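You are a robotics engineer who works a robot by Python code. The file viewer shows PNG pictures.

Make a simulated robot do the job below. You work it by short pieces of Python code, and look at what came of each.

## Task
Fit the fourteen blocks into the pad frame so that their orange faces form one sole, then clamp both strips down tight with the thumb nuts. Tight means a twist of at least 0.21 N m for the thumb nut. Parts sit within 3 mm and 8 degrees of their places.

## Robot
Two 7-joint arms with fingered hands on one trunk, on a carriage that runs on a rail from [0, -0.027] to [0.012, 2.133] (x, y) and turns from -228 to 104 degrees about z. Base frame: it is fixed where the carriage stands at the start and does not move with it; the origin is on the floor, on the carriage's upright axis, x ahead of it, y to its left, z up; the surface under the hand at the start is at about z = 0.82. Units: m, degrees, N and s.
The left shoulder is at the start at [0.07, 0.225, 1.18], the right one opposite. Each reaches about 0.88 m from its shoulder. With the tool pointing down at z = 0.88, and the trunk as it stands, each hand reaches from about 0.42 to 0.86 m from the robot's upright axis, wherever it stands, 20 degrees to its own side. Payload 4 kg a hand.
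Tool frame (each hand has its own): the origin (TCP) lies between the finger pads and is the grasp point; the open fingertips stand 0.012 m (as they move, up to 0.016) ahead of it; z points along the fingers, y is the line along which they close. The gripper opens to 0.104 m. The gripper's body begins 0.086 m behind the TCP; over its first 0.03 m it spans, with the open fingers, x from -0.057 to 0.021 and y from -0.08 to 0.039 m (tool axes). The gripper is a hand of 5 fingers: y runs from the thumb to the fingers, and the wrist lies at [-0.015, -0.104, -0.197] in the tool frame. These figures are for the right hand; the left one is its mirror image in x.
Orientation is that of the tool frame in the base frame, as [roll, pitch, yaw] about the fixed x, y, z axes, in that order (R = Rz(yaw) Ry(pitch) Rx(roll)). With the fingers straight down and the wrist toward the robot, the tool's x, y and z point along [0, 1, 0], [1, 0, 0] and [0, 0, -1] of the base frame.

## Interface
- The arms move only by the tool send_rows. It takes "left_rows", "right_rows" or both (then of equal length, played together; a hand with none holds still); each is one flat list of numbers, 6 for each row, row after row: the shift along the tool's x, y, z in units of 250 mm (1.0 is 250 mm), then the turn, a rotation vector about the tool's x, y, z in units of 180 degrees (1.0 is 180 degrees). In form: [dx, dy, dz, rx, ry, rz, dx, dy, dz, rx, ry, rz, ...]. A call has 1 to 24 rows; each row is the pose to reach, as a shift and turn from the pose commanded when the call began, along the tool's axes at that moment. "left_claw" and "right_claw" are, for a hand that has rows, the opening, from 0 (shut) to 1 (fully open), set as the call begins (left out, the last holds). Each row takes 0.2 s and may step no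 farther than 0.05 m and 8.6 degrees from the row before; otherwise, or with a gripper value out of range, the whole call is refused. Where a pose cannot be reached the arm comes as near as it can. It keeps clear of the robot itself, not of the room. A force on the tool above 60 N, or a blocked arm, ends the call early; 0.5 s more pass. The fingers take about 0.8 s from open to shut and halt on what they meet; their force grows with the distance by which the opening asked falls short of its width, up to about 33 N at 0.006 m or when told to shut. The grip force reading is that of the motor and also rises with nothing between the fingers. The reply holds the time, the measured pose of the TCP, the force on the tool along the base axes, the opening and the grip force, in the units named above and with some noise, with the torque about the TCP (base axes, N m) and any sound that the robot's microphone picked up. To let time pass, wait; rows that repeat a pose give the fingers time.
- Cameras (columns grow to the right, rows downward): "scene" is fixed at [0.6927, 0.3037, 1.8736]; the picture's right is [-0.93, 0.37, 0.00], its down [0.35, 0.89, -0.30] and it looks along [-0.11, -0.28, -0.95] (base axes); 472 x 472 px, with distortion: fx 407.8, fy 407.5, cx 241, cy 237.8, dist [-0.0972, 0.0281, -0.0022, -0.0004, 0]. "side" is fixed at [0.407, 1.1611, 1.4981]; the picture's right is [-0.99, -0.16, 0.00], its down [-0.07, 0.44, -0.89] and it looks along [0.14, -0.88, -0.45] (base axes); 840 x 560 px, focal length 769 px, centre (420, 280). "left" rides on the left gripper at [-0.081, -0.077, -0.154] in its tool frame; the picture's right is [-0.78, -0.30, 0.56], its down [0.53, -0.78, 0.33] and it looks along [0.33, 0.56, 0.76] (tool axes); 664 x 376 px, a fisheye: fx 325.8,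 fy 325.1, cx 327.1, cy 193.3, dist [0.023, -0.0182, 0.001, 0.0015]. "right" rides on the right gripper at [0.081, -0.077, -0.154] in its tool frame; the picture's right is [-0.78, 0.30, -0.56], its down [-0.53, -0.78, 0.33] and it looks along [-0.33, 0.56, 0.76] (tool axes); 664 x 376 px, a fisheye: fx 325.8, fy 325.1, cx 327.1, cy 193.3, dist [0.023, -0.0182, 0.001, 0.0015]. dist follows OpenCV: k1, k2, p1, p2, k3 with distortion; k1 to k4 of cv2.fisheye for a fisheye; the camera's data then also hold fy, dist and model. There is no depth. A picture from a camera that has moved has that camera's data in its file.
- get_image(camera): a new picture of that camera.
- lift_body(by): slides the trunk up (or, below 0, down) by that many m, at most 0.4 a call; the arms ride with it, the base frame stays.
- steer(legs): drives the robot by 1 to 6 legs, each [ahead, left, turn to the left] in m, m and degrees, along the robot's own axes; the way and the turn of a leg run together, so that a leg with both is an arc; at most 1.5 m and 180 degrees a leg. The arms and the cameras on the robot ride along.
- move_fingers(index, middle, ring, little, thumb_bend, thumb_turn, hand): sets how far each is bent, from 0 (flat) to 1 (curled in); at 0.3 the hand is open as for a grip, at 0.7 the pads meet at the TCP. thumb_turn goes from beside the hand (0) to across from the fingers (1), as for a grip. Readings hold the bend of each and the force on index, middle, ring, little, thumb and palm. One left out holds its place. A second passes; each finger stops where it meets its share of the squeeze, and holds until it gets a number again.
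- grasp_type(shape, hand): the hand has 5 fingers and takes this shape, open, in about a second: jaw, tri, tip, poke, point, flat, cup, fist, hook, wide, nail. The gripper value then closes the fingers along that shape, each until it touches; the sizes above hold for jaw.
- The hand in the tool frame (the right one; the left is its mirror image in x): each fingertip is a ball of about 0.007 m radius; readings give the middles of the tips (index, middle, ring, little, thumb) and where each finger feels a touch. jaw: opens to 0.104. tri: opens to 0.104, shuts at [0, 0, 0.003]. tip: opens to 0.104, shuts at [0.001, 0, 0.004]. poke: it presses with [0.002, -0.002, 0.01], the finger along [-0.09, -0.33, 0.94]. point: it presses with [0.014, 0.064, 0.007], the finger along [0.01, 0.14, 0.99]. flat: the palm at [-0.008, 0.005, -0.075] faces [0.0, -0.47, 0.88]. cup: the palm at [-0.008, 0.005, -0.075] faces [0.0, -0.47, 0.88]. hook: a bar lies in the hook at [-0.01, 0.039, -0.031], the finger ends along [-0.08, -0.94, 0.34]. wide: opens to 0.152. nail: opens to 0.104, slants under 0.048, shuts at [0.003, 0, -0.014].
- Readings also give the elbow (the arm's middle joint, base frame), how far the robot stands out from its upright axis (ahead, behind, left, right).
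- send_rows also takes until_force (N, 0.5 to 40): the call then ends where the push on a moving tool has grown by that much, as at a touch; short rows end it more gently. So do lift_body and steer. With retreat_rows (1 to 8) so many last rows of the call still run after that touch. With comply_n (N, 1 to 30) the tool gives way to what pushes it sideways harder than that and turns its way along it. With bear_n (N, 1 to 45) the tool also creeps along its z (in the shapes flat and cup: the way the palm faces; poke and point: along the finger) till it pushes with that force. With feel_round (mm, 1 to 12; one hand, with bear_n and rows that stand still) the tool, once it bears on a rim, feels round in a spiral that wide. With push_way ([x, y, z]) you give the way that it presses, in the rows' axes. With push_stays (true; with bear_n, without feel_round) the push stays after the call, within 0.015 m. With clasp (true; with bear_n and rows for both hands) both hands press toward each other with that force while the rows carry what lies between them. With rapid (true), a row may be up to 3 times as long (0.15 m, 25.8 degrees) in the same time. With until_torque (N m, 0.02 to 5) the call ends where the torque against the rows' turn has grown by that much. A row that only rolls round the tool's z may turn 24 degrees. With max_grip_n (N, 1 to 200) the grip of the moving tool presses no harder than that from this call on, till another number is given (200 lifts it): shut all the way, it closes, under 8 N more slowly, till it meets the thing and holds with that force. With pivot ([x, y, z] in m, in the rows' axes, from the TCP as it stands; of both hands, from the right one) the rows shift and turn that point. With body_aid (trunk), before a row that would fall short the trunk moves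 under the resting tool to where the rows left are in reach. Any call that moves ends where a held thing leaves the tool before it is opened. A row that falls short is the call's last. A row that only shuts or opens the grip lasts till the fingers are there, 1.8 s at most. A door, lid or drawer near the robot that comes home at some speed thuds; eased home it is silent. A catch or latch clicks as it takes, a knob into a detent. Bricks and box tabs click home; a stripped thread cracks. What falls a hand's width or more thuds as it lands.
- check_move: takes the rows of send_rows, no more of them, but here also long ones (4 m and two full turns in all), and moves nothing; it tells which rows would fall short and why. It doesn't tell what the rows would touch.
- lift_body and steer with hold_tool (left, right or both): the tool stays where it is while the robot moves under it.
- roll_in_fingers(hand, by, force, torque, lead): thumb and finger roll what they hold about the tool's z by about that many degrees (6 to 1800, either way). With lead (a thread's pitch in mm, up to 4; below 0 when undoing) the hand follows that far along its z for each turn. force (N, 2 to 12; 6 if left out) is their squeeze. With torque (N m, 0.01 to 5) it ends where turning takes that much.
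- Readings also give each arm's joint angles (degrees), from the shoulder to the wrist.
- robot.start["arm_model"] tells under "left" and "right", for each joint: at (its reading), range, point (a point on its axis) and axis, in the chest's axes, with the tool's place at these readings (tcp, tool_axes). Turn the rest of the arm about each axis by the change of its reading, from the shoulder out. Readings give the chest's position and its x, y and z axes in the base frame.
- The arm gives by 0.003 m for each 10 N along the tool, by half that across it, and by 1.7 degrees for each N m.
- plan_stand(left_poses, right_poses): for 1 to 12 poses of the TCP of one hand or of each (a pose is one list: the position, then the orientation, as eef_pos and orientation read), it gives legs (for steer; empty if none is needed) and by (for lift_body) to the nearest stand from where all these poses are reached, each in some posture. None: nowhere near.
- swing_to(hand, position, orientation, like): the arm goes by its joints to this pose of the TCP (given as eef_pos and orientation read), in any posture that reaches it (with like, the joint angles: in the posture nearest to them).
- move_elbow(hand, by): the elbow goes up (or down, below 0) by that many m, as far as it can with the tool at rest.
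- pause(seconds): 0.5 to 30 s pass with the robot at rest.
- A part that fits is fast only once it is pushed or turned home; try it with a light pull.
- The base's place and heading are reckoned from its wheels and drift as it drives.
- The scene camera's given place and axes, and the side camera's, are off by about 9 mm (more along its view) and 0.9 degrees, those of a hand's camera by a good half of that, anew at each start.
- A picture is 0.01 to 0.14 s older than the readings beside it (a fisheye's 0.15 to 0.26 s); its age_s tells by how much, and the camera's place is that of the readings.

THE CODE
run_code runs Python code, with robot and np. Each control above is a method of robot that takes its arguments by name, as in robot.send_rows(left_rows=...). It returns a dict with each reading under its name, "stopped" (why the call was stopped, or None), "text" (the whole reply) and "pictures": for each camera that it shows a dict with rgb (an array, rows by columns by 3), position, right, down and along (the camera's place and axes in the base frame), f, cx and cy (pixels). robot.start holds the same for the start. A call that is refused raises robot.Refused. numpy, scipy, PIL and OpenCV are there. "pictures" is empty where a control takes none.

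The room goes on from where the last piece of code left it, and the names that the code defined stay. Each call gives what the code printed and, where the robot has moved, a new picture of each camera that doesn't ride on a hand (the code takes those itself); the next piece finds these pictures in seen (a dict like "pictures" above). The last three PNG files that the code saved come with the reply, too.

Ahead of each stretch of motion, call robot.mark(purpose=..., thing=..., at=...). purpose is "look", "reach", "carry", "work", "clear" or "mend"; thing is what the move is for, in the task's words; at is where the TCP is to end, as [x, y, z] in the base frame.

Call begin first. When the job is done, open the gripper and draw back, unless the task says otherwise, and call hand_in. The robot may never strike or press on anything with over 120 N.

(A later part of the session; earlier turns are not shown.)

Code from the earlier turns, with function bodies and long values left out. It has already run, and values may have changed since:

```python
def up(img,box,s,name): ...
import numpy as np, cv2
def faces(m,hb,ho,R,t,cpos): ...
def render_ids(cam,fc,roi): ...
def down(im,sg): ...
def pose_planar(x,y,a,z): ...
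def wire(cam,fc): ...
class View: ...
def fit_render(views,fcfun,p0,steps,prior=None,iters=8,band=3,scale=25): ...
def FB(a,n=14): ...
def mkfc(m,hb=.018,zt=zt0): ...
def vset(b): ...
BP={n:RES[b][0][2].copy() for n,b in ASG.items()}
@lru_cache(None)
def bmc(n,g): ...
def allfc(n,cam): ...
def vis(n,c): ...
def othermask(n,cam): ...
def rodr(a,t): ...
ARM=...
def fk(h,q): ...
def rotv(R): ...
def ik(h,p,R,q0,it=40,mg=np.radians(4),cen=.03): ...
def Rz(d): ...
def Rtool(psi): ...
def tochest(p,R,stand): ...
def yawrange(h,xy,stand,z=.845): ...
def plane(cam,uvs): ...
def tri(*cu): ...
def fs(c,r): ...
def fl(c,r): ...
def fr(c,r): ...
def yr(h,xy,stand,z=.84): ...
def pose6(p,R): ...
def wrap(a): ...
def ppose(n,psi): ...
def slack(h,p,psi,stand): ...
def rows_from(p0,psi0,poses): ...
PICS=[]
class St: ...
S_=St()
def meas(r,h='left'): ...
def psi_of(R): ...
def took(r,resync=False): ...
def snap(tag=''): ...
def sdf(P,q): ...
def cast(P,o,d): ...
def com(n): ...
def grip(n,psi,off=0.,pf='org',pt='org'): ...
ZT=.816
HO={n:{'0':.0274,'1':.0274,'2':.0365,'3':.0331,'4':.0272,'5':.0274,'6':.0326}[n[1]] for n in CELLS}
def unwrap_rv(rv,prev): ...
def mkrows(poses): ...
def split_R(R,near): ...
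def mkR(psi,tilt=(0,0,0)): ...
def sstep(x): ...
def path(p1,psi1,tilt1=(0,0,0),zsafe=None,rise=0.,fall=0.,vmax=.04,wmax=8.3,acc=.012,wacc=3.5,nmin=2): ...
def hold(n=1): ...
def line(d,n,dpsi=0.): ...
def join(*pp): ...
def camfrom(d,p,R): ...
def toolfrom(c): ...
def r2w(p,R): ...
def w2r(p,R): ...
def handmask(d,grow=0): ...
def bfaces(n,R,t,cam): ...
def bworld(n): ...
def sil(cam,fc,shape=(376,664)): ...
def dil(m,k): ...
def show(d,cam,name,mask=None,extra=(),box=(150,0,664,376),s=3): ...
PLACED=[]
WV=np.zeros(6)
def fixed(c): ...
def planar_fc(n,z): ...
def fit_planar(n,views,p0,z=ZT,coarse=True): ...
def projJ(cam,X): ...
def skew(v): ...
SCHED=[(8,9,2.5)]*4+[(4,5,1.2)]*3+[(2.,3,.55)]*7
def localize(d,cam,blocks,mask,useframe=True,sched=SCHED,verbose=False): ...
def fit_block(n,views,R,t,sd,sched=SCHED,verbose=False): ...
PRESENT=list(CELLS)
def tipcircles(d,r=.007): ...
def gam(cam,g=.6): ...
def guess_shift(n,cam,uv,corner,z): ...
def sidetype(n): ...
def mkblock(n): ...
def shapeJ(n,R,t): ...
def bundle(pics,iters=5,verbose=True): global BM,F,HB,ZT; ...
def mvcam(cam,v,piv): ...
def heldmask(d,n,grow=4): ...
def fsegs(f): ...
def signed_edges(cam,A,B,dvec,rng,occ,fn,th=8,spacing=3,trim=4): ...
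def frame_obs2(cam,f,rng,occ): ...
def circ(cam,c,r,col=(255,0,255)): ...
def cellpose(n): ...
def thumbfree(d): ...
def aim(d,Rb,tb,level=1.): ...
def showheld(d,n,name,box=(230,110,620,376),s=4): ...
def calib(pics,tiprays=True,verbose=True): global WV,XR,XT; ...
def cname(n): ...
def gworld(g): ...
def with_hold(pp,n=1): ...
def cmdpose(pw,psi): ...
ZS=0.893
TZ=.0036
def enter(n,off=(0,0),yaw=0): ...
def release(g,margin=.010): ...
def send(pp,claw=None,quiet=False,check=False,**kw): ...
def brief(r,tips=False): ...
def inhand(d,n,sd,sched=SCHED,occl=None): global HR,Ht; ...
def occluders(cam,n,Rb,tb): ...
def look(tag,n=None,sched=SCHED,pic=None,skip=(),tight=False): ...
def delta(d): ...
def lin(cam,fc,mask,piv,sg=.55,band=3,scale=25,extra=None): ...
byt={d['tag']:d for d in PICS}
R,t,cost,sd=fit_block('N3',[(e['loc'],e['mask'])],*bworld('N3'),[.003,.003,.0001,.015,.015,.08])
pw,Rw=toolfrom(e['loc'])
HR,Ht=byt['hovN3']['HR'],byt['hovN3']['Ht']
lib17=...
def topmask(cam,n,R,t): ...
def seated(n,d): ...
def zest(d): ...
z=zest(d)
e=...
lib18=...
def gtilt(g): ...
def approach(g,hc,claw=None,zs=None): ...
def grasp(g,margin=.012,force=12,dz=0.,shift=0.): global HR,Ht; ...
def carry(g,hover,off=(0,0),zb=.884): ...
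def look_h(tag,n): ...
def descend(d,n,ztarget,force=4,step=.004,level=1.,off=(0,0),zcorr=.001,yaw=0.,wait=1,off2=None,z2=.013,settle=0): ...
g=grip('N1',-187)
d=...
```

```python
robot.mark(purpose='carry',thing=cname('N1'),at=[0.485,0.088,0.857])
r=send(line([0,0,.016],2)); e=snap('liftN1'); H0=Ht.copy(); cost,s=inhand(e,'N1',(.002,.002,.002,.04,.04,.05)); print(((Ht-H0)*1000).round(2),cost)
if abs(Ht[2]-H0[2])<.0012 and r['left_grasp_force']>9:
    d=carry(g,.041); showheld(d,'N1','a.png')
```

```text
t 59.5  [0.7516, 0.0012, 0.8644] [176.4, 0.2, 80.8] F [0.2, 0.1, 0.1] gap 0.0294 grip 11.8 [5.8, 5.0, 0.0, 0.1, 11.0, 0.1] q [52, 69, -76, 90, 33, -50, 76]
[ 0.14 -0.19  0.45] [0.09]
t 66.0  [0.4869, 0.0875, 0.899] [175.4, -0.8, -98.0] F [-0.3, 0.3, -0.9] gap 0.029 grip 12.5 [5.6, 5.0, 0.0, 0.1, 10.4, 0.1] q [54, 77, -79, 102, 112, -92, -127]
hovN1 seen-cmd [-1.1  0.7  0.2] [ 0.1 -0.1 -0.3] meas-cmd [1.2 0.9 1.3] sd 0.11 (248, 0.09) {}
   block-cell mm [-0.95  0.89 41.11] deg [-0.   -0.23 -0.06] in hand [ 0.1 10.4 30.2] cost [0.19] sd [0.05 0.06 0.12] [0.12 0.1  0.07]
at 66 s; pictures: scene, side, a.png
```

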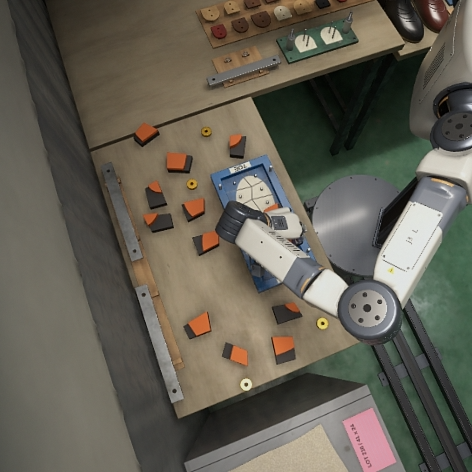

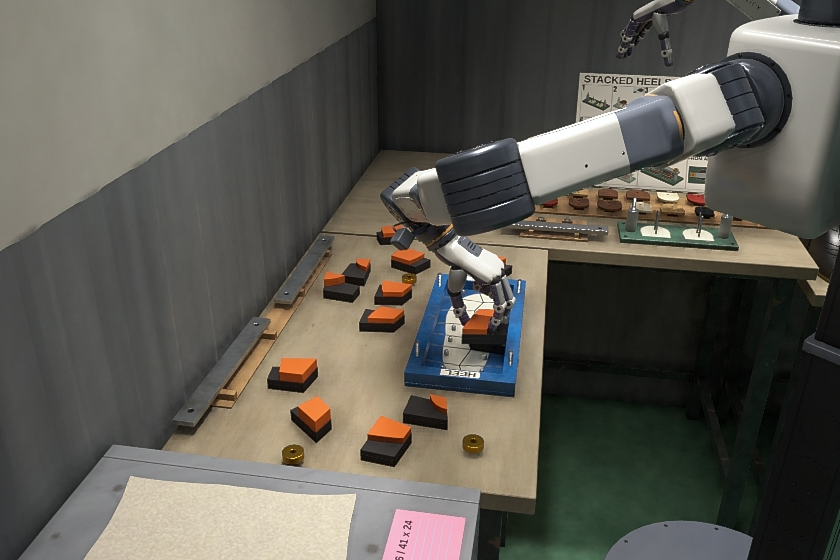

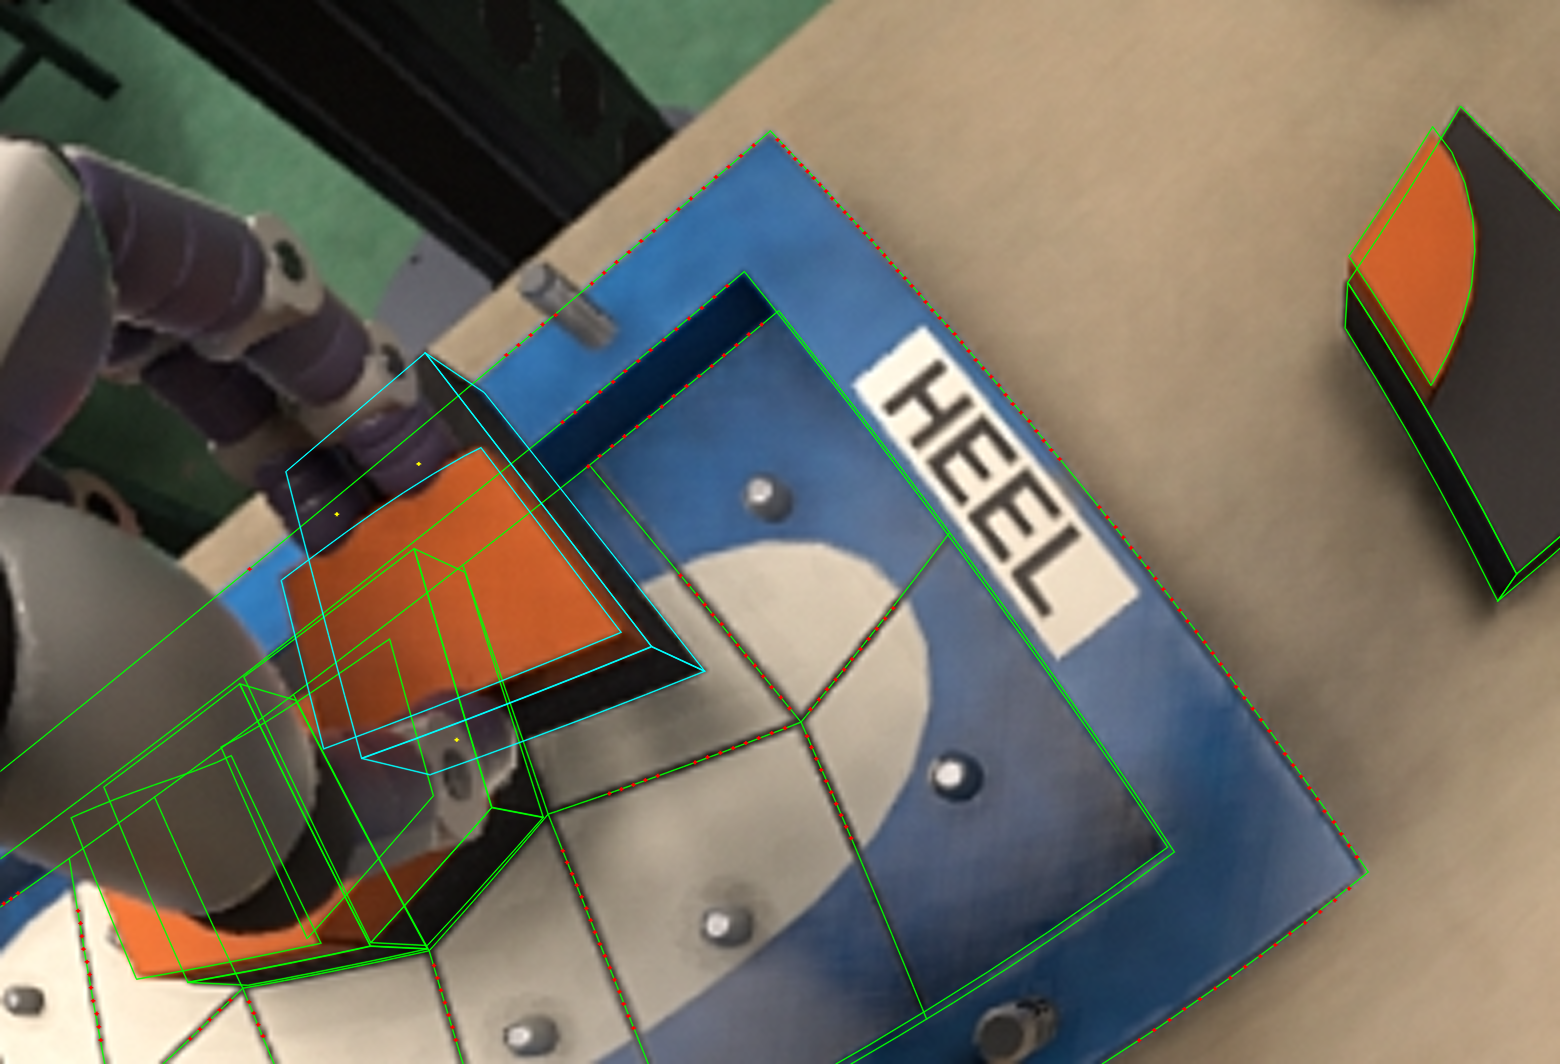

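```python
def finish(g,d,zlim=.003,margin=.010):
    n=g['n']; z=zest(d); print('z',round(z,4))
    if z<zlim:
        d2,e=release(g,margin); show(d2,d2['loc'],'a.png',box=(230,110,620,376),s=4); return True
    d2=look('stop'+n,n,tight=True); showheld(d2,n,'a.png'); return False
r=descend(d,'N1',-.001,off=(.0012,.0012),off2=(-.0001,-.0001),z2=.016,step=.005); finish(g,d)
```

```text
t 68.3  [0.488, 0.0865, 0.8561] [175.4, -0.8, -98.0] F [-1.4, -0.1, 2.6] gap 0.029 grip 12.2 [6.1, 5.5, 0.1, 0.1, 10.5, 0.0] q [55, 74, -85, 98, 111, -88, -130]
z -0.0018
t 69.5  [0.4886, 0.0865, 0.8564] [175.4, -0.7, -98.0] F [-0.1, -0.1, -0.1] gap 0.0451 grip 0.0 [0.0, 0.1, 0.0, 0.0, 0.0, 0.0] q [55, 74, -85, 98, 111, -88, -130]
relN1 seen-cmd [-0.2  1.6 -0.3] [ 0.  -0.3 -0.3] meas-cmd [1.9 0.9 0.9] sd 0.07 (217, 0.13) {}
   seated? N1 flat: [ 0.2  0.4 -0. ] -0.2 0.12  on the pin: [ 0.2 -0.4  9. ] 0.21
at 70 s; pictures: scene, side, a.png
```

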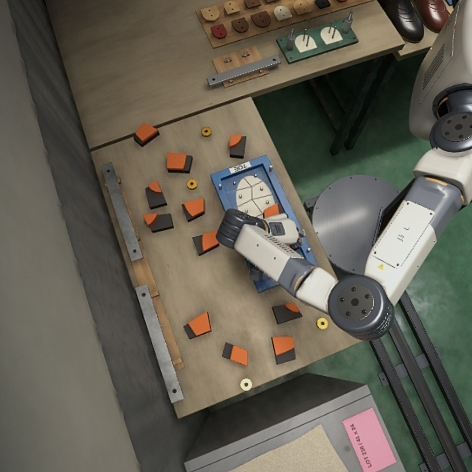

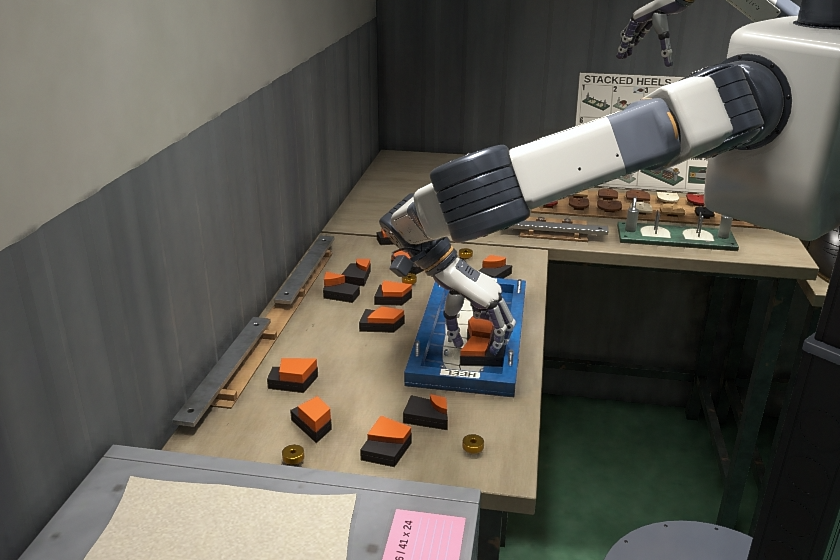

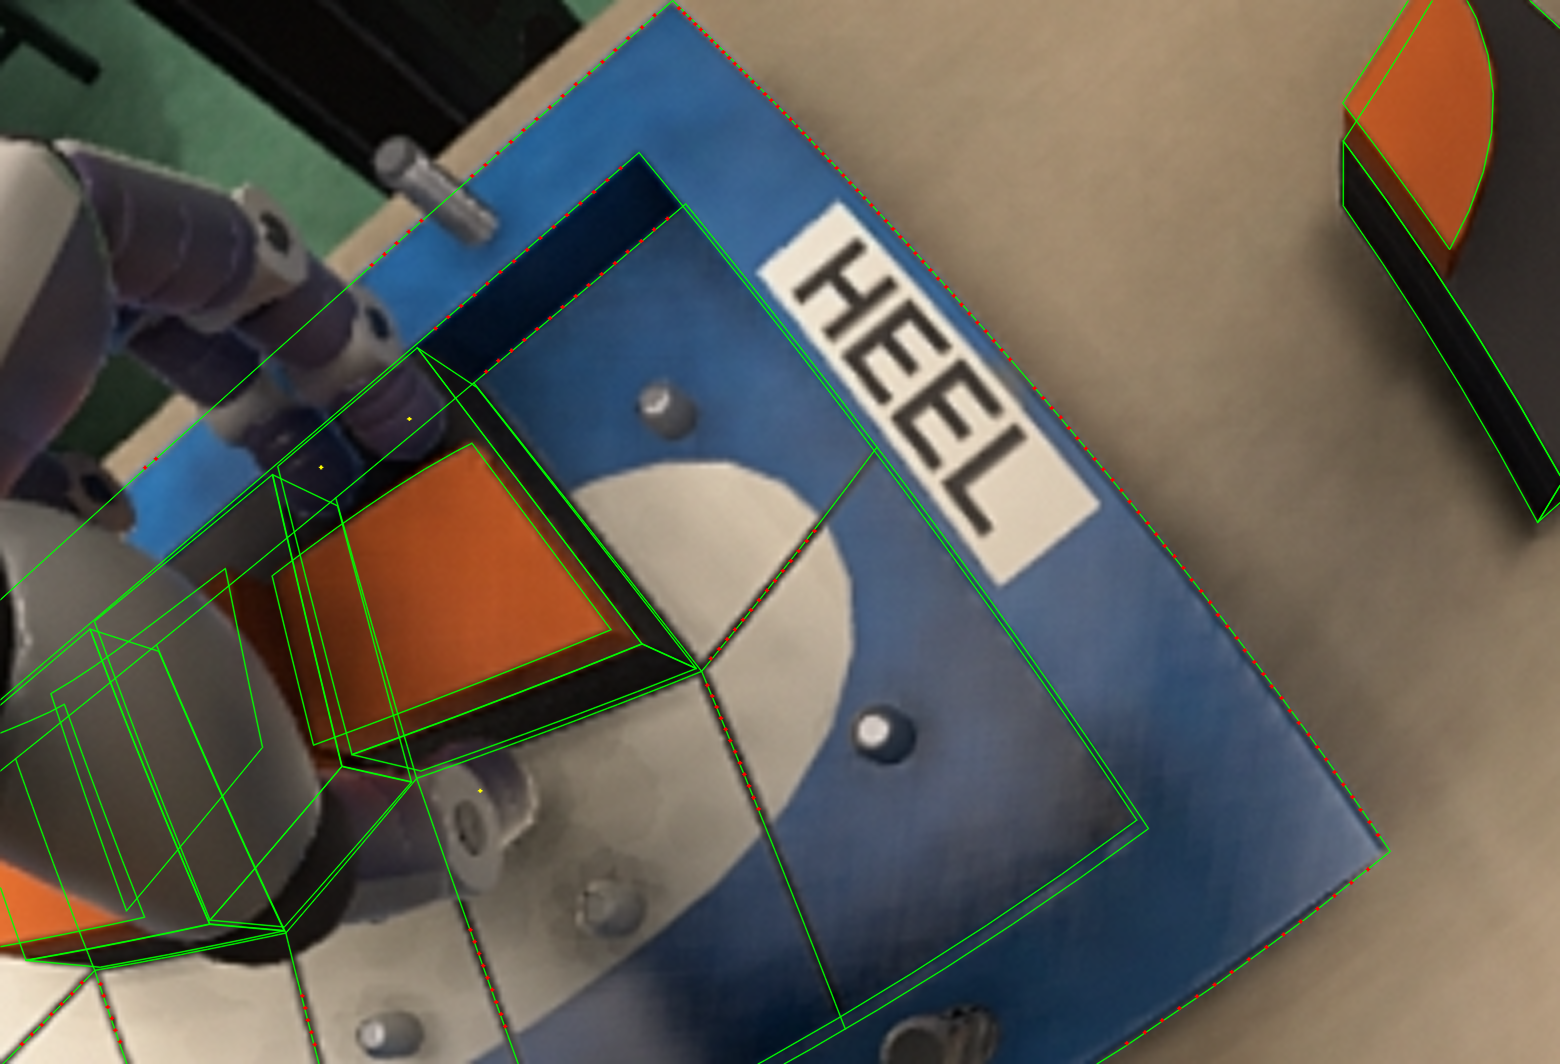

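```python
cs_={c:fixed(c) for c in ('scene','side')}
print('boot toes',cs_['scene'].back(np.array([[412,40],[436,28]]),.78))
e=byt['hovN2']; cam=e['loc']
for uv in ((132,290),(147,245),(183,205),(203,158),(85,95),(140,48)):
    ry=cam.ray(np.array(uv)/2.); print(uv,[ (cam.pos+ry*k).round(2) for k in (1.0,1.25,1.5)])
print('toes',cam.back(np.array([[362,152],[365,115]])/2.,.8))
p=robot.get_image(camera='right')['pictures']['right']; up(p['rgb'],(0,0,664,376),2,'a.png')
plan=dict(F6=-90,N6=-90,N0=0,N5=-186,N4=-177,F5=-18,F4=-174,F3=-90,F2=0,F1=-90,F0=-90)
def slack(h,p,psi,stand):
    best=(-1,0)
    for q0 in ([60,80,-85,105,70,-70,20],[70,60,-70,100,90,-90,-40]):
        q,e=ik(h,*tochest(p,Rtool(-60),stand),np.radians(q0),it=25)
        for a in np.linspace(-60,psi,int(abs(psi+60)/25)+2)[1:]: q,e=ik(h,*tochest(p,Rtool(a),stand),q,it=16)
        rg=ARM[h]['rg']; m=np.degrees(np.minimum(q-rg[:,0],rg[:,1]-q))
        if e<.002 and q[5]<0: best=max(best,(int(m.min()),int(m.argmin())+1))
    return best
for st_ in [(0,-62,1.258),(0,-70,1.258),(-.025,-60,1.258),(-.025,-55,1.258)]:
    s=str(st_)
    for n,psi in plan.items():
        a,b=ppose(n,psi); s+=' %s:%s/%s'%(n,slack('left',*a,st_),slack('left',*b,st_))
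    print(s,flush=True)
```

```text
boot toes [[-0.2313 -0.4233  0.78  ]
 [-0.3404 -0.4408  0.78  ]]
(132, 290) [array([-0.04, -0.66,  0.97]), array([-0.18, -0.87,  0.95]), array([-0.33, -1.07,  0.93])]
(147, 245) [array([-0.09, -0.63,  0.98]), array([-0.25, -0.82,  0.96]), array([-0.41, -1.01,  0.94])]
(183, 205) [array([-0.14, -0.58,  0.95]), array([-0.31, -0.76,  0.93]), array([-0.49, -0.94,  0.91])]
(203, 158) [array([-0.19, -0.53,  0.96]), array([-0.37, -0.69,  0.94]), array([-0.56, -0.86,  0.92])]
(85, 95) [array([-0.18, -0.53,  1.16]), array([-0.37, -0.7 ,  1.19]), array([-0.55, -0.86,  1.22])]
(140, 48) [array([-0.24, -0.46,  1.13]), array([-0.44, -0.61,  1.15]), array([-0.64, -0.77,  1.17])]
toes [[-0.1388 -0.3364  0.8   ]
 [-0.2423 -0.3533  0.8   ]]
(0, -62, 1.258) F6:(14, 6)/(29, 4) N6:(21, 6)/(18, 4) N0:(50, 5)/(-1, 0) N5:(35, 4)/(-1, 0) N4:(30, 6)/(-1, 0) F5:(-1, 0)/(12, 4) F4:(46, 4)/(-1, 0) F3:(32, 6)/(-1, 0) F2:(-1, 0)/(9, 4) F1:(-1, 0)/(-1, 0) F0:(-1, 0)/(-1, 0)
(0, -70, 1.258) F6:(-1, 0)/(27, 4) N6:(23, 6)/(17, 4) N0:(22, 5)/(-1, 0) N5:(32, 4)/(-1, 0) N4:(27, 6)/(-1, 0) F5:(-1, 0)/(10, 4) F4:(42, 4)/(-1, 0) F3:(-1, 0)/(-1, 0) F2:(-1, 0)/(9, 4) F1:(-1, 0)/(-1, 0) F0:(-1, 0)/(-1, 0)
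(-0.025, -60, 1.258) F6:(14, 6)/(28, 4) N6:(22, 6)/(18, 4) N0:(50, 5)/(7, 4) N5:(34, 4)/(-1, 0) N4:(28, 6)/(-1, 0) F5:(-1, 0)/(12, 4) F4:(45, 4)/(-1, 0) F3:(25, 4)/(-1, 0) F2:(-1, 0)/(9, 4) F1:(-1, 0)/(-1, 0) F0:(-1, 0)/(-1, 0)
(-0.025, -55, 1.258) F6:(12, 6)/(30, 4) N6:(20, 6)/(19, 4) N0:(50, 4)/(-1, 0) N5:(36, 4)/(-1, 0) N4:(30, 4)/(-1, 0) F5:(-1, 0)/(13, 4) F4:(48, 4)/(-1, 0) F3:(-1, 0)/(-1, 0) F2:(33, 1)/(10, 4) F1:(-1, 0)/(-1, 0) F0:(-1, 0)/(-1, 0)
at 70 s; pictures: a.png
```

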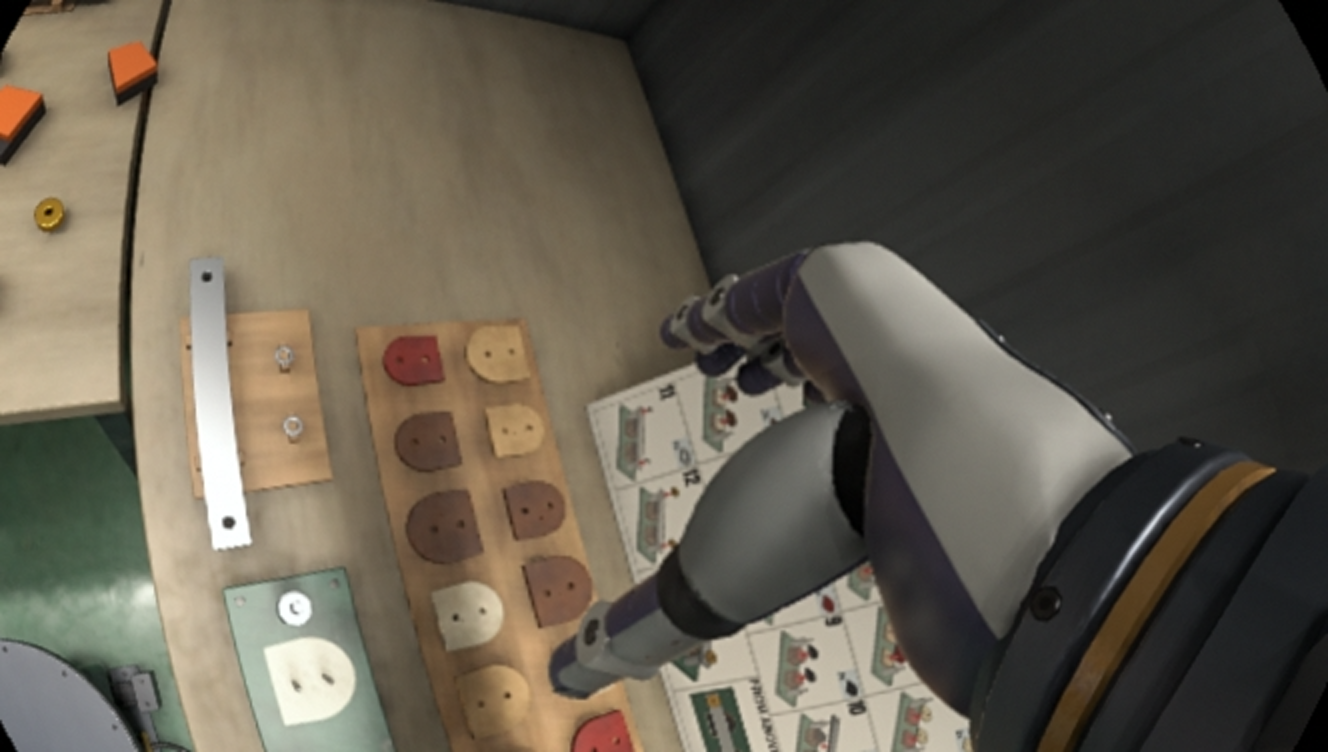

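```python
rng_=np.random.default_rng(0)
def slack2(p,psi,stand,tilt=(0,0,0),ns=10,full=False):
    best=(-1,0); bq=None; rg=ARM['left']['rg']
    for k in range(ns):
        q0=np.radians([rng_.uniform(30,100),rng_.uniform(40,110),rng_.uniform(-120,-50),rng_.uniform(70,130),rng_.uniform(20,130),rng_.uniform(-100,-40),np.clip(psi+80+rng_.uniform(-30,30),-160,160)])
        q,e=ik('left',*tochest(p,mkR(psi,tilt),stand),q0,it=24); m=np.degrees(np.minimum(q-rg[:,0],rg[:,1]-q))
        if e<.002 and q[5]<-.3 and m.min()>best[0]: best=(int(m.min()),int(m.argmin())+1); bq=q
    return (best,None if bq is None else np.degrees(bq).round()) if full else '%d(j%d)'%best
for st_ in [(-.025,-55,1.258),(0,-58,1.258),(0,-40,1.258)]:
    s=str(st_)
    for n,psi in list(plan.items())+[('N0',-270),('F2',-90),('F4',-90),('F3',0),('F1',-180)]:
        a,b=ppose(n,psi); s+=' %s@%d:%s/%s'%(n,psi,slack2(*a,st_,ns=5),slack2(*b,st_,ns=5))
    print(s,flush=True)
```

```text
(-0.025, -55, 1.258) F6@-90:22(j6)/30(j4) N6@-90:24(j6)/19(j4) N0@0:50(j4)/6(j4) N5@-186:36(j4)/40(j4) N4@-177:30(j4)/36(j4) F5@-18:34(j4)/13(j4) F4@-174:48(j4)/42(j6) F3@-90:29(j4)/28(j3) F2@0:-1(j0)/10(j4) F1@-90:-1(j0)/17(j3) F0@-90:12(j2)/19(j3) N0@-270:56(j6)/5(j7) F2@-90:-1(j0)/21(j3) F4@-90:18(j6)/-1(j0) F3@0:43(j3)/10(j4) F1@-180:13(j2)/31(j7)
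(0, -58, 1.258) F6@-90:23(j6)/-1(j0) N6@-90:27(j6)/19(j4) N0@0:50(j4)/5(j4) N5@-186:36(j4)/40(j4) N4@-177:24(j4)/36(j4) F5@-18:33(j4)/14(j4) F4@-174:49(j4)/43(j6) F3@-90:7(j1)/-1(j0) F2@0:11(j2)/9(j4) F1@-90:-1(j0)/18(j3) F0@-90:15(j2)/15(j2) N0@-270:58(j6)/5(j7) F2@-90:-1(j0)/24(j3) F4@-90:19(j6)/-1(j0) F3@0:44(j2)/10(j4) F1@-180:11(j2)/31(j7)
(0, -40, 1.258) F6@-90:-1(j0)/40(j4) N6@-90:18(j6)/29(j4) N0@0:22(j4)/5(j4) N5@-186:48(j4)/33(j6) N4@-177:-1(j0)/36(j6) F5@-18:40(j4)/23(j4) F4@-174:57(j3)/30(j6) F3@-90:32(j4)/34(j4) F2@0:14(j3)/15(j4) F1@-90:-1(j0)/35(j4) F0@-90:19(j5)/30(j5) N0@-270:54(j6)/4(j7) F2@-90:-1(j0)/34(j4) F4@-90:23(j6)/35(j4) F3@0:60(j4)/17(j4) F1@-180:27(j6)/32(j6)
at 70 s; pictures: none, as the robot has not moved
```

```python
robot.mark(purpose='reach',thing=cname('F6'),at=[0.77,-0.098,0.84])
r=send(path(S_.p+[0,0,.05],S_.psi+8,vmax=.03))
print(r['robot x, y, heading'])
r=took(robot.steer(legs=[[0.0135,-0.021,-15]])); brief(r); print(r['robot x, y, heading'],r['chest position'])
pm,Rm=meas(r); S_.p=pm-S_.off; S_.R=Rm; S_.psi=S_.psi-15+wrap(psi_of(Rm)-(S_.psi-15))
d=look('standB'); show(d,d['loc'],'a.png')
for psi in (-90,-93,-86):
    g=grip('F6',psi,0,'base','base'); print(g)
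```

```text
t 70.9  [0.4888, 0.0857, 0.9075] [-179.9, 0.1, -90.2] F [-0.9, 0.3, 0.1] gap 0.0452 grip 0.1 [0.1, 0.1, 0.0, 0.0, 0.0, 0.0] q [58, 81, -81, 107, 112, -86, -120]
[-0.0023, 0.0013, -40.1]
t 72.7  [0.4941, -0.0688, 0.9063] [-180.0, 0.1, -105.2] F [-0.9, 0.0, 0.3] gap 0.0452 grip 0.1 [0.0, 0.1, 0.0, 0.1, 0.0, 0.1] q [58, 81, -81, 107, 112, -86, -120]
[0.0038, -0.0198, -55.0] [-0.0016, -0.0247, 1.2549]
standB seen-cmd [0.3 2.3 0.4] [ 0.  -0.2  0. ] meas-cmd [1.7 0.5 1.4] sd 0.08 (507, 0.14) {}
{'n': 'F6', 'psi': -90, 'c': array([-0.0047,  0.    ]), 'w': np.float64(0.04149999999999729), 'wmax': np.float64(0.04149999999999729), 'balls': array([[-0.0132, -0.0277],
       [ 0.0038, -0.0277],
       [-0.0047,  0.0278]]), 'ang': [0, 0, -7]}
{'n': 'F6', 'psi': -93, 'c': array([-0.0048, -0.0001]), 'w': np.float64(0.041349999999997285), 'wmax': np.float64(0.04224999999999731), 'balls': array([[-0.0148, -0.0277],
       [ 0.0022, -0.0277],
       [-0.0034,  0.0276]]), 'ang': [3, 3, -4]}
{'n': 'F6', 'psi': -86, 'c': array([-0.0045,  0.0002]), 'w': np.float64(0.0418999999999973), 'wmax': np.float64(0.043099999999997335), 'balls': array([[-0.0111, -0.0277],
       [ 0.006 , -0.0277],
       [-0.0065,  0.028 ]]), 'ang': [-4, -4, -11]}
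at 73 s; pictures: scene, side, a.png
```

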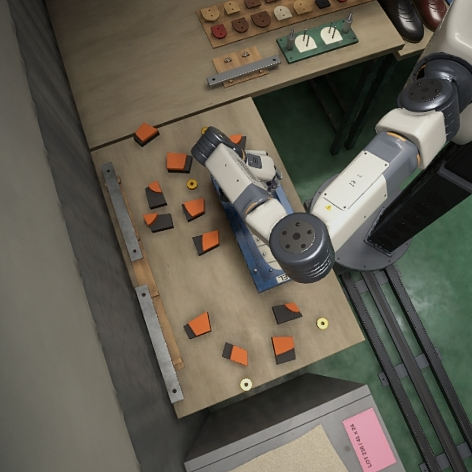

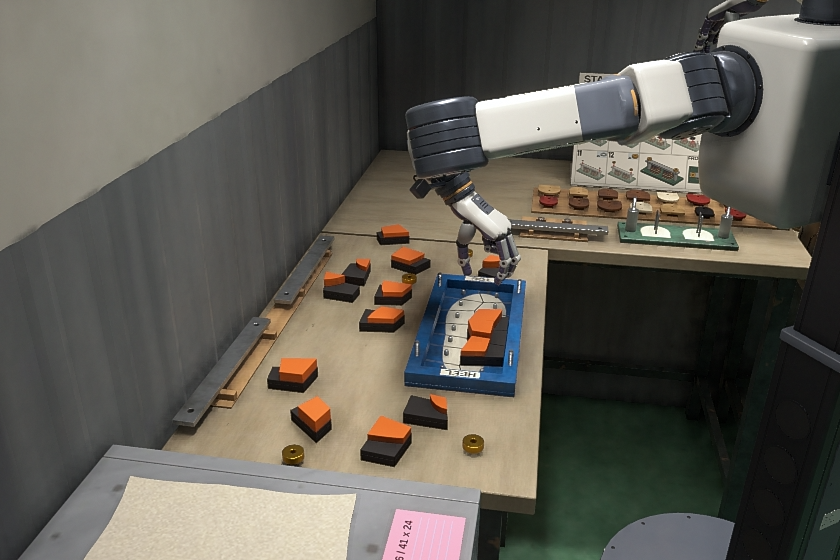

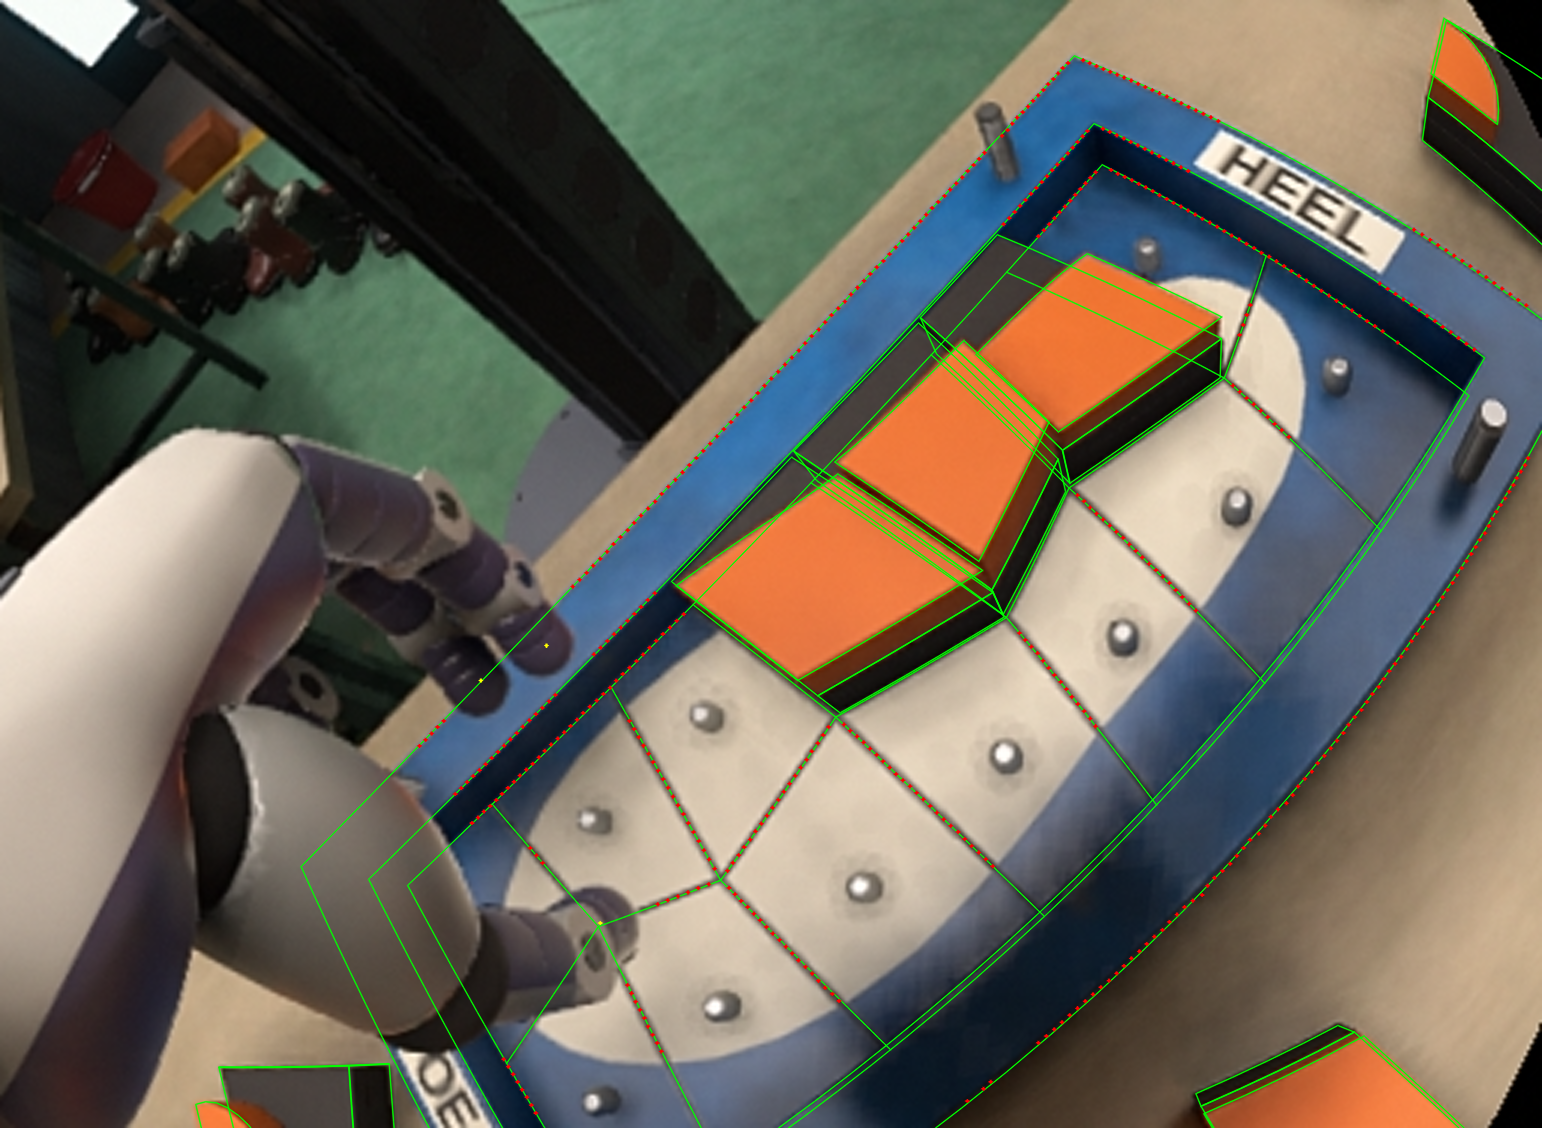

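```python
WV[1]+=.0012
for n in PLACED: seated(n,d)
g=grip('F6',-92,0,'base','base'); g['tx']=3.; g['near']=60
if approach(g,.0172):
    ok=grasp(g,margin=.010); print(ok)
    d=PICS[-1]; show(d,d['loc'],'a.png',None,tipcircles(d),box=(230,130,450,340),s=6)
```

```text
seated? N2 flat: [ 0.1  0.4 -0. ] -0.4 0.41  on the pin: [ 3.5 -1.2  9. ] 0.57
   seated? N3 flat: [ 0.4  0.2 -0. ] -0.4 0.52  on the pin: [-2.   0.6  9. ] 0.51
   seated? N1 flat: [ 0.2 -0.  -0. ] -0.0 0.37  on the pin: [-0.9 -2.8  9. ] 0.37
t 81.2  [0.7714, -0.1018, 0.8757] [-177.0, -0.1, 170.2] F [0.2, -1.0, 0.1] gap 0.0451 grip 0.1 [0.1, 0.0, 0.0, 0.0, 0.0, 0.0] q [60, 56, -70, 58, 55, -102, 136]
preF6 seen-cmd [2.4 1.  0.9] [-0.1  0.1 -0.3] meas-cmd [1.6 0.7 2. ] sd 0.13 (1, 0.26) {}
   block moved mm [-0.4  0.3] deg -0.0 [0.12]
t 83.3  [0.7674, -0.1007, 0.842] [-177.0, 0.0, 170.4] F [-0.5, 0.4, 0.1] gap 0.0509 grip 0.1 [0.1, 0.0, 0.0, 0.0, 0.0, 0.1] q [57, 54, -71, 54, 56, -97, 137]
t 84.9  [0.7673, -0.1016, 0.8422] [-177.0, 0.0, 170.4] F [0.1, 0.2, 0.9] gap 0.0349 grip 12.0 [5.3, 5.5, 0.1, 0.1, 10.8, 0.1] q [57, 54, -71, 55, 56, -97, 137]
gripF6 seen-cmd [1.5 1.1 1.1] [-0.1  0.1  0.2] meas-cmd [-0.4  1.   2.2] sd 0.11 (23, 0.16) {}
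   gripped: shift [ 0.6 -0.6  0. ] [-1.7 -0.8  0.2] [0.04] in hand [ 3.8 -0.1 21.9] w 0.0415
   ball heights [17.3 18.1 18.8] touch [[-14.1, -21.2, 16.0], [4.4, -21.2, 17.0], None, None, [-3.8, 20.6, 18.1]]
True
at 85 s; pictures: scene, side, a.png
```

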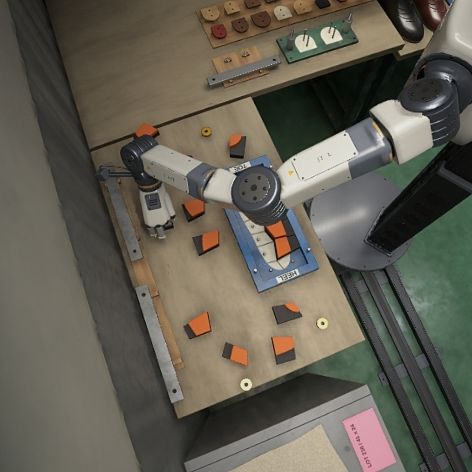

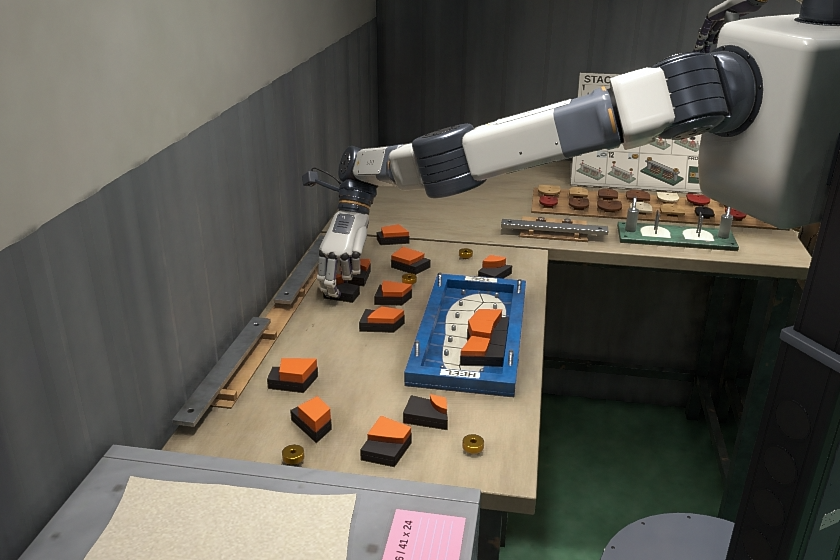

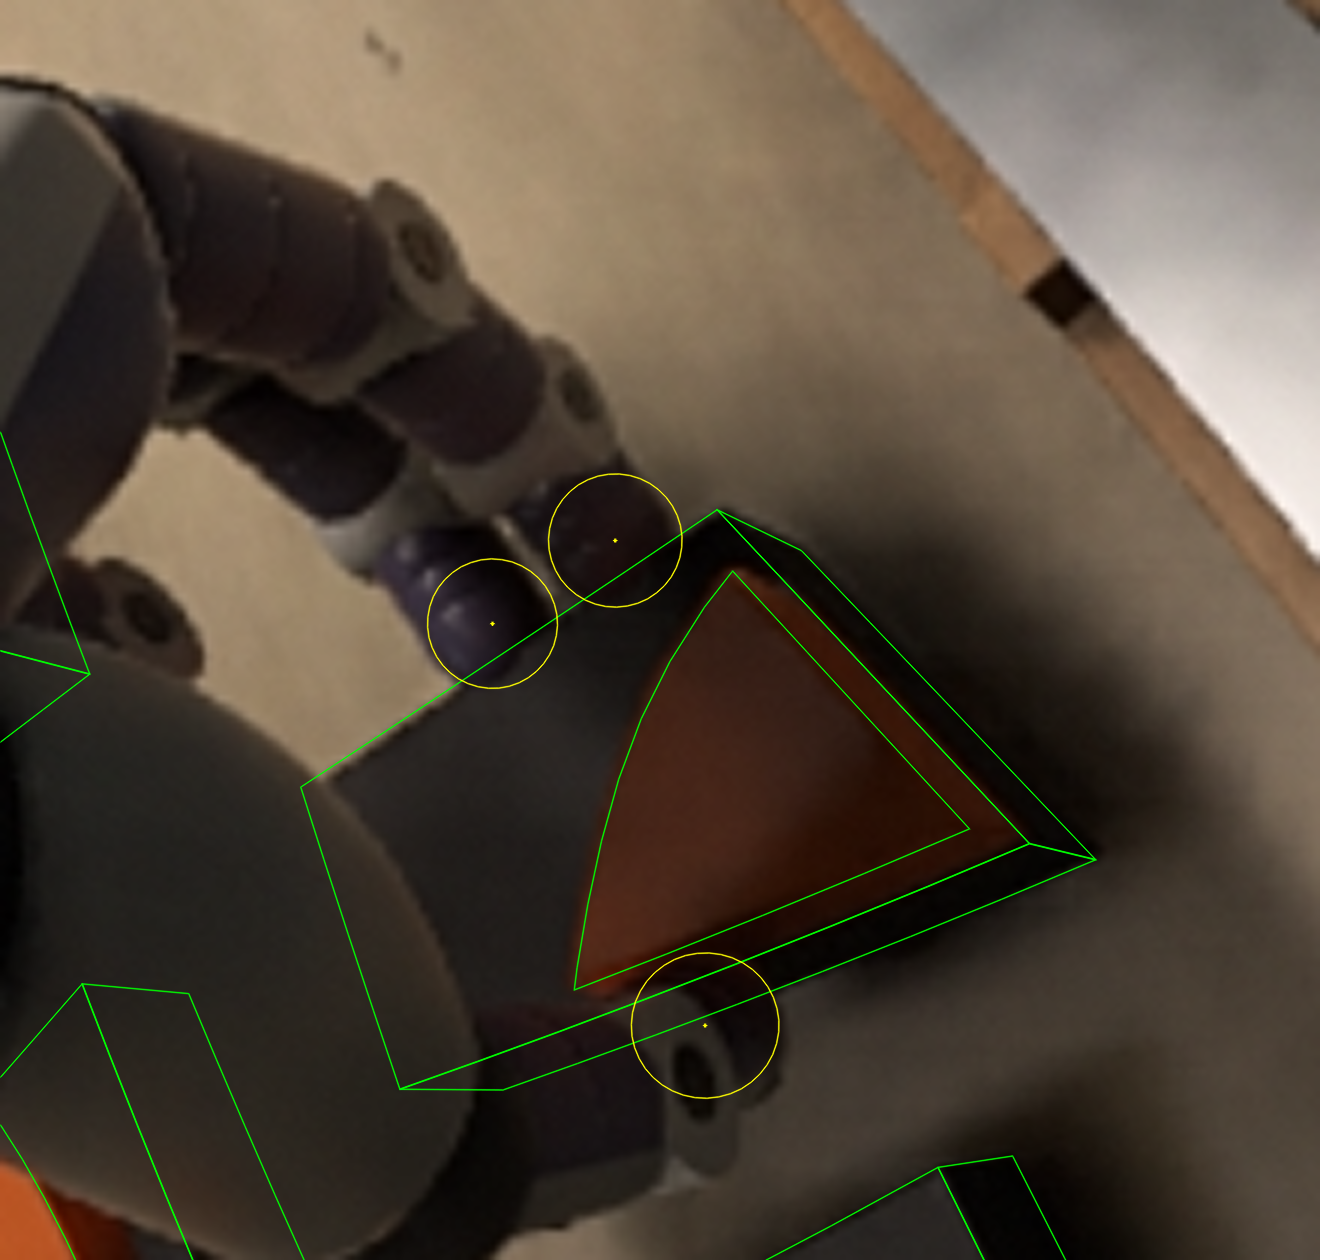

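```python
d=carry(g,.027,off=(-.001,.001)); showheld(d,'F6','b.png')
if d['hcost']<.35 and np.abs(d['err'][:2]).max()<.005:
    r=descend(d,'F6',.0085,off=(-.0012,.0012),off2=(0,0),z2=.016,force=2.5,step=.003,settle=1); print(zest(d))
    d=look('lowF6','F6',tight=True); showheld(d,'F6','a.png'); brief(r,True)
```

```text
t 91.2  [0.5305, -0.1327, 0.8776] [-178.7, -0.9, -2.1] F [1.0, 0.0, -1.0] gap 0.0353 grip 11.9 [5.6, 5.4, 0.0, 0.1, 11.2, 0.1] q [40, 92, -75, 118, 79, -23, -12]
hovF6 seen-cmd [-0.4 -0.9  0.7] [ 0.2  0.2 -0.2] meas-cmd [1.6 1.5 1.3] sd 0.06 (275, 0.12) {}
   block-cell mm [-1.95  0.51 27.65] deg [-0.47  0.48 -0.18] in hand [ 3.3 -0.4 21.9] cost [0.15] sd [0.05 0.07 0.12] [0.1  0.09 0.09]
t 93.5 STOP stopped in row 9 (left hand): the force on the tool changed by as much [0.5303, -0.1327, 0.8612] [-177.9, -1.8, -1.5] F [-0.4, 0.1, -1.1] gap 0.0335 grip 11.9 [3.8, 7.0, 0.0, 0.1, 8.9, 0.0] q [38, 90, -76, 117, 73, -22, -7]
0.011245974746572074
lowF6 seen-cmd [-0.5 -0.3  1.9] [ 0.5 -0.2  0.2] meas-cmd [-0.   2.   1.3] sd 0.05 (286, 0.13) {}
   block-cell mm [-0.13  3.56 12.49] deg [ 0.35 -0.74  5.39] in hand [ 3.3 -2.9 22.1] cost [0.51] sd [0.06 0.1  0.12] [0.1  0.1  0.12]
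t 93.5 STOP stopped in row 9 (left hand): the force on the tool changed by as much [0.5303, -0.1327, 0.8612] [-177.9, -1.8, -1.5] F [-0.4, 0.1, -1.1] gap 0.0335 grip 11.9 [3.8, 7.0, 0.0, 0.1, 8.9, 0.0] q [38, 90, -76, 117, 73, -22, -7]
   tips [[-0.0087, 0.0226, 0.0041], [0.009, 0.0263, 0.0045], [0.0257, -0.0043, -0.0655], [0.037, -0.0052, -0.0705], [0.0002, -0.0235, 0.0028]] bend [0.58, 0.55, 1.0, 1.0, 0.56, 1.0]
at 93 s; pictures: scene, side, b.png, a.png
```

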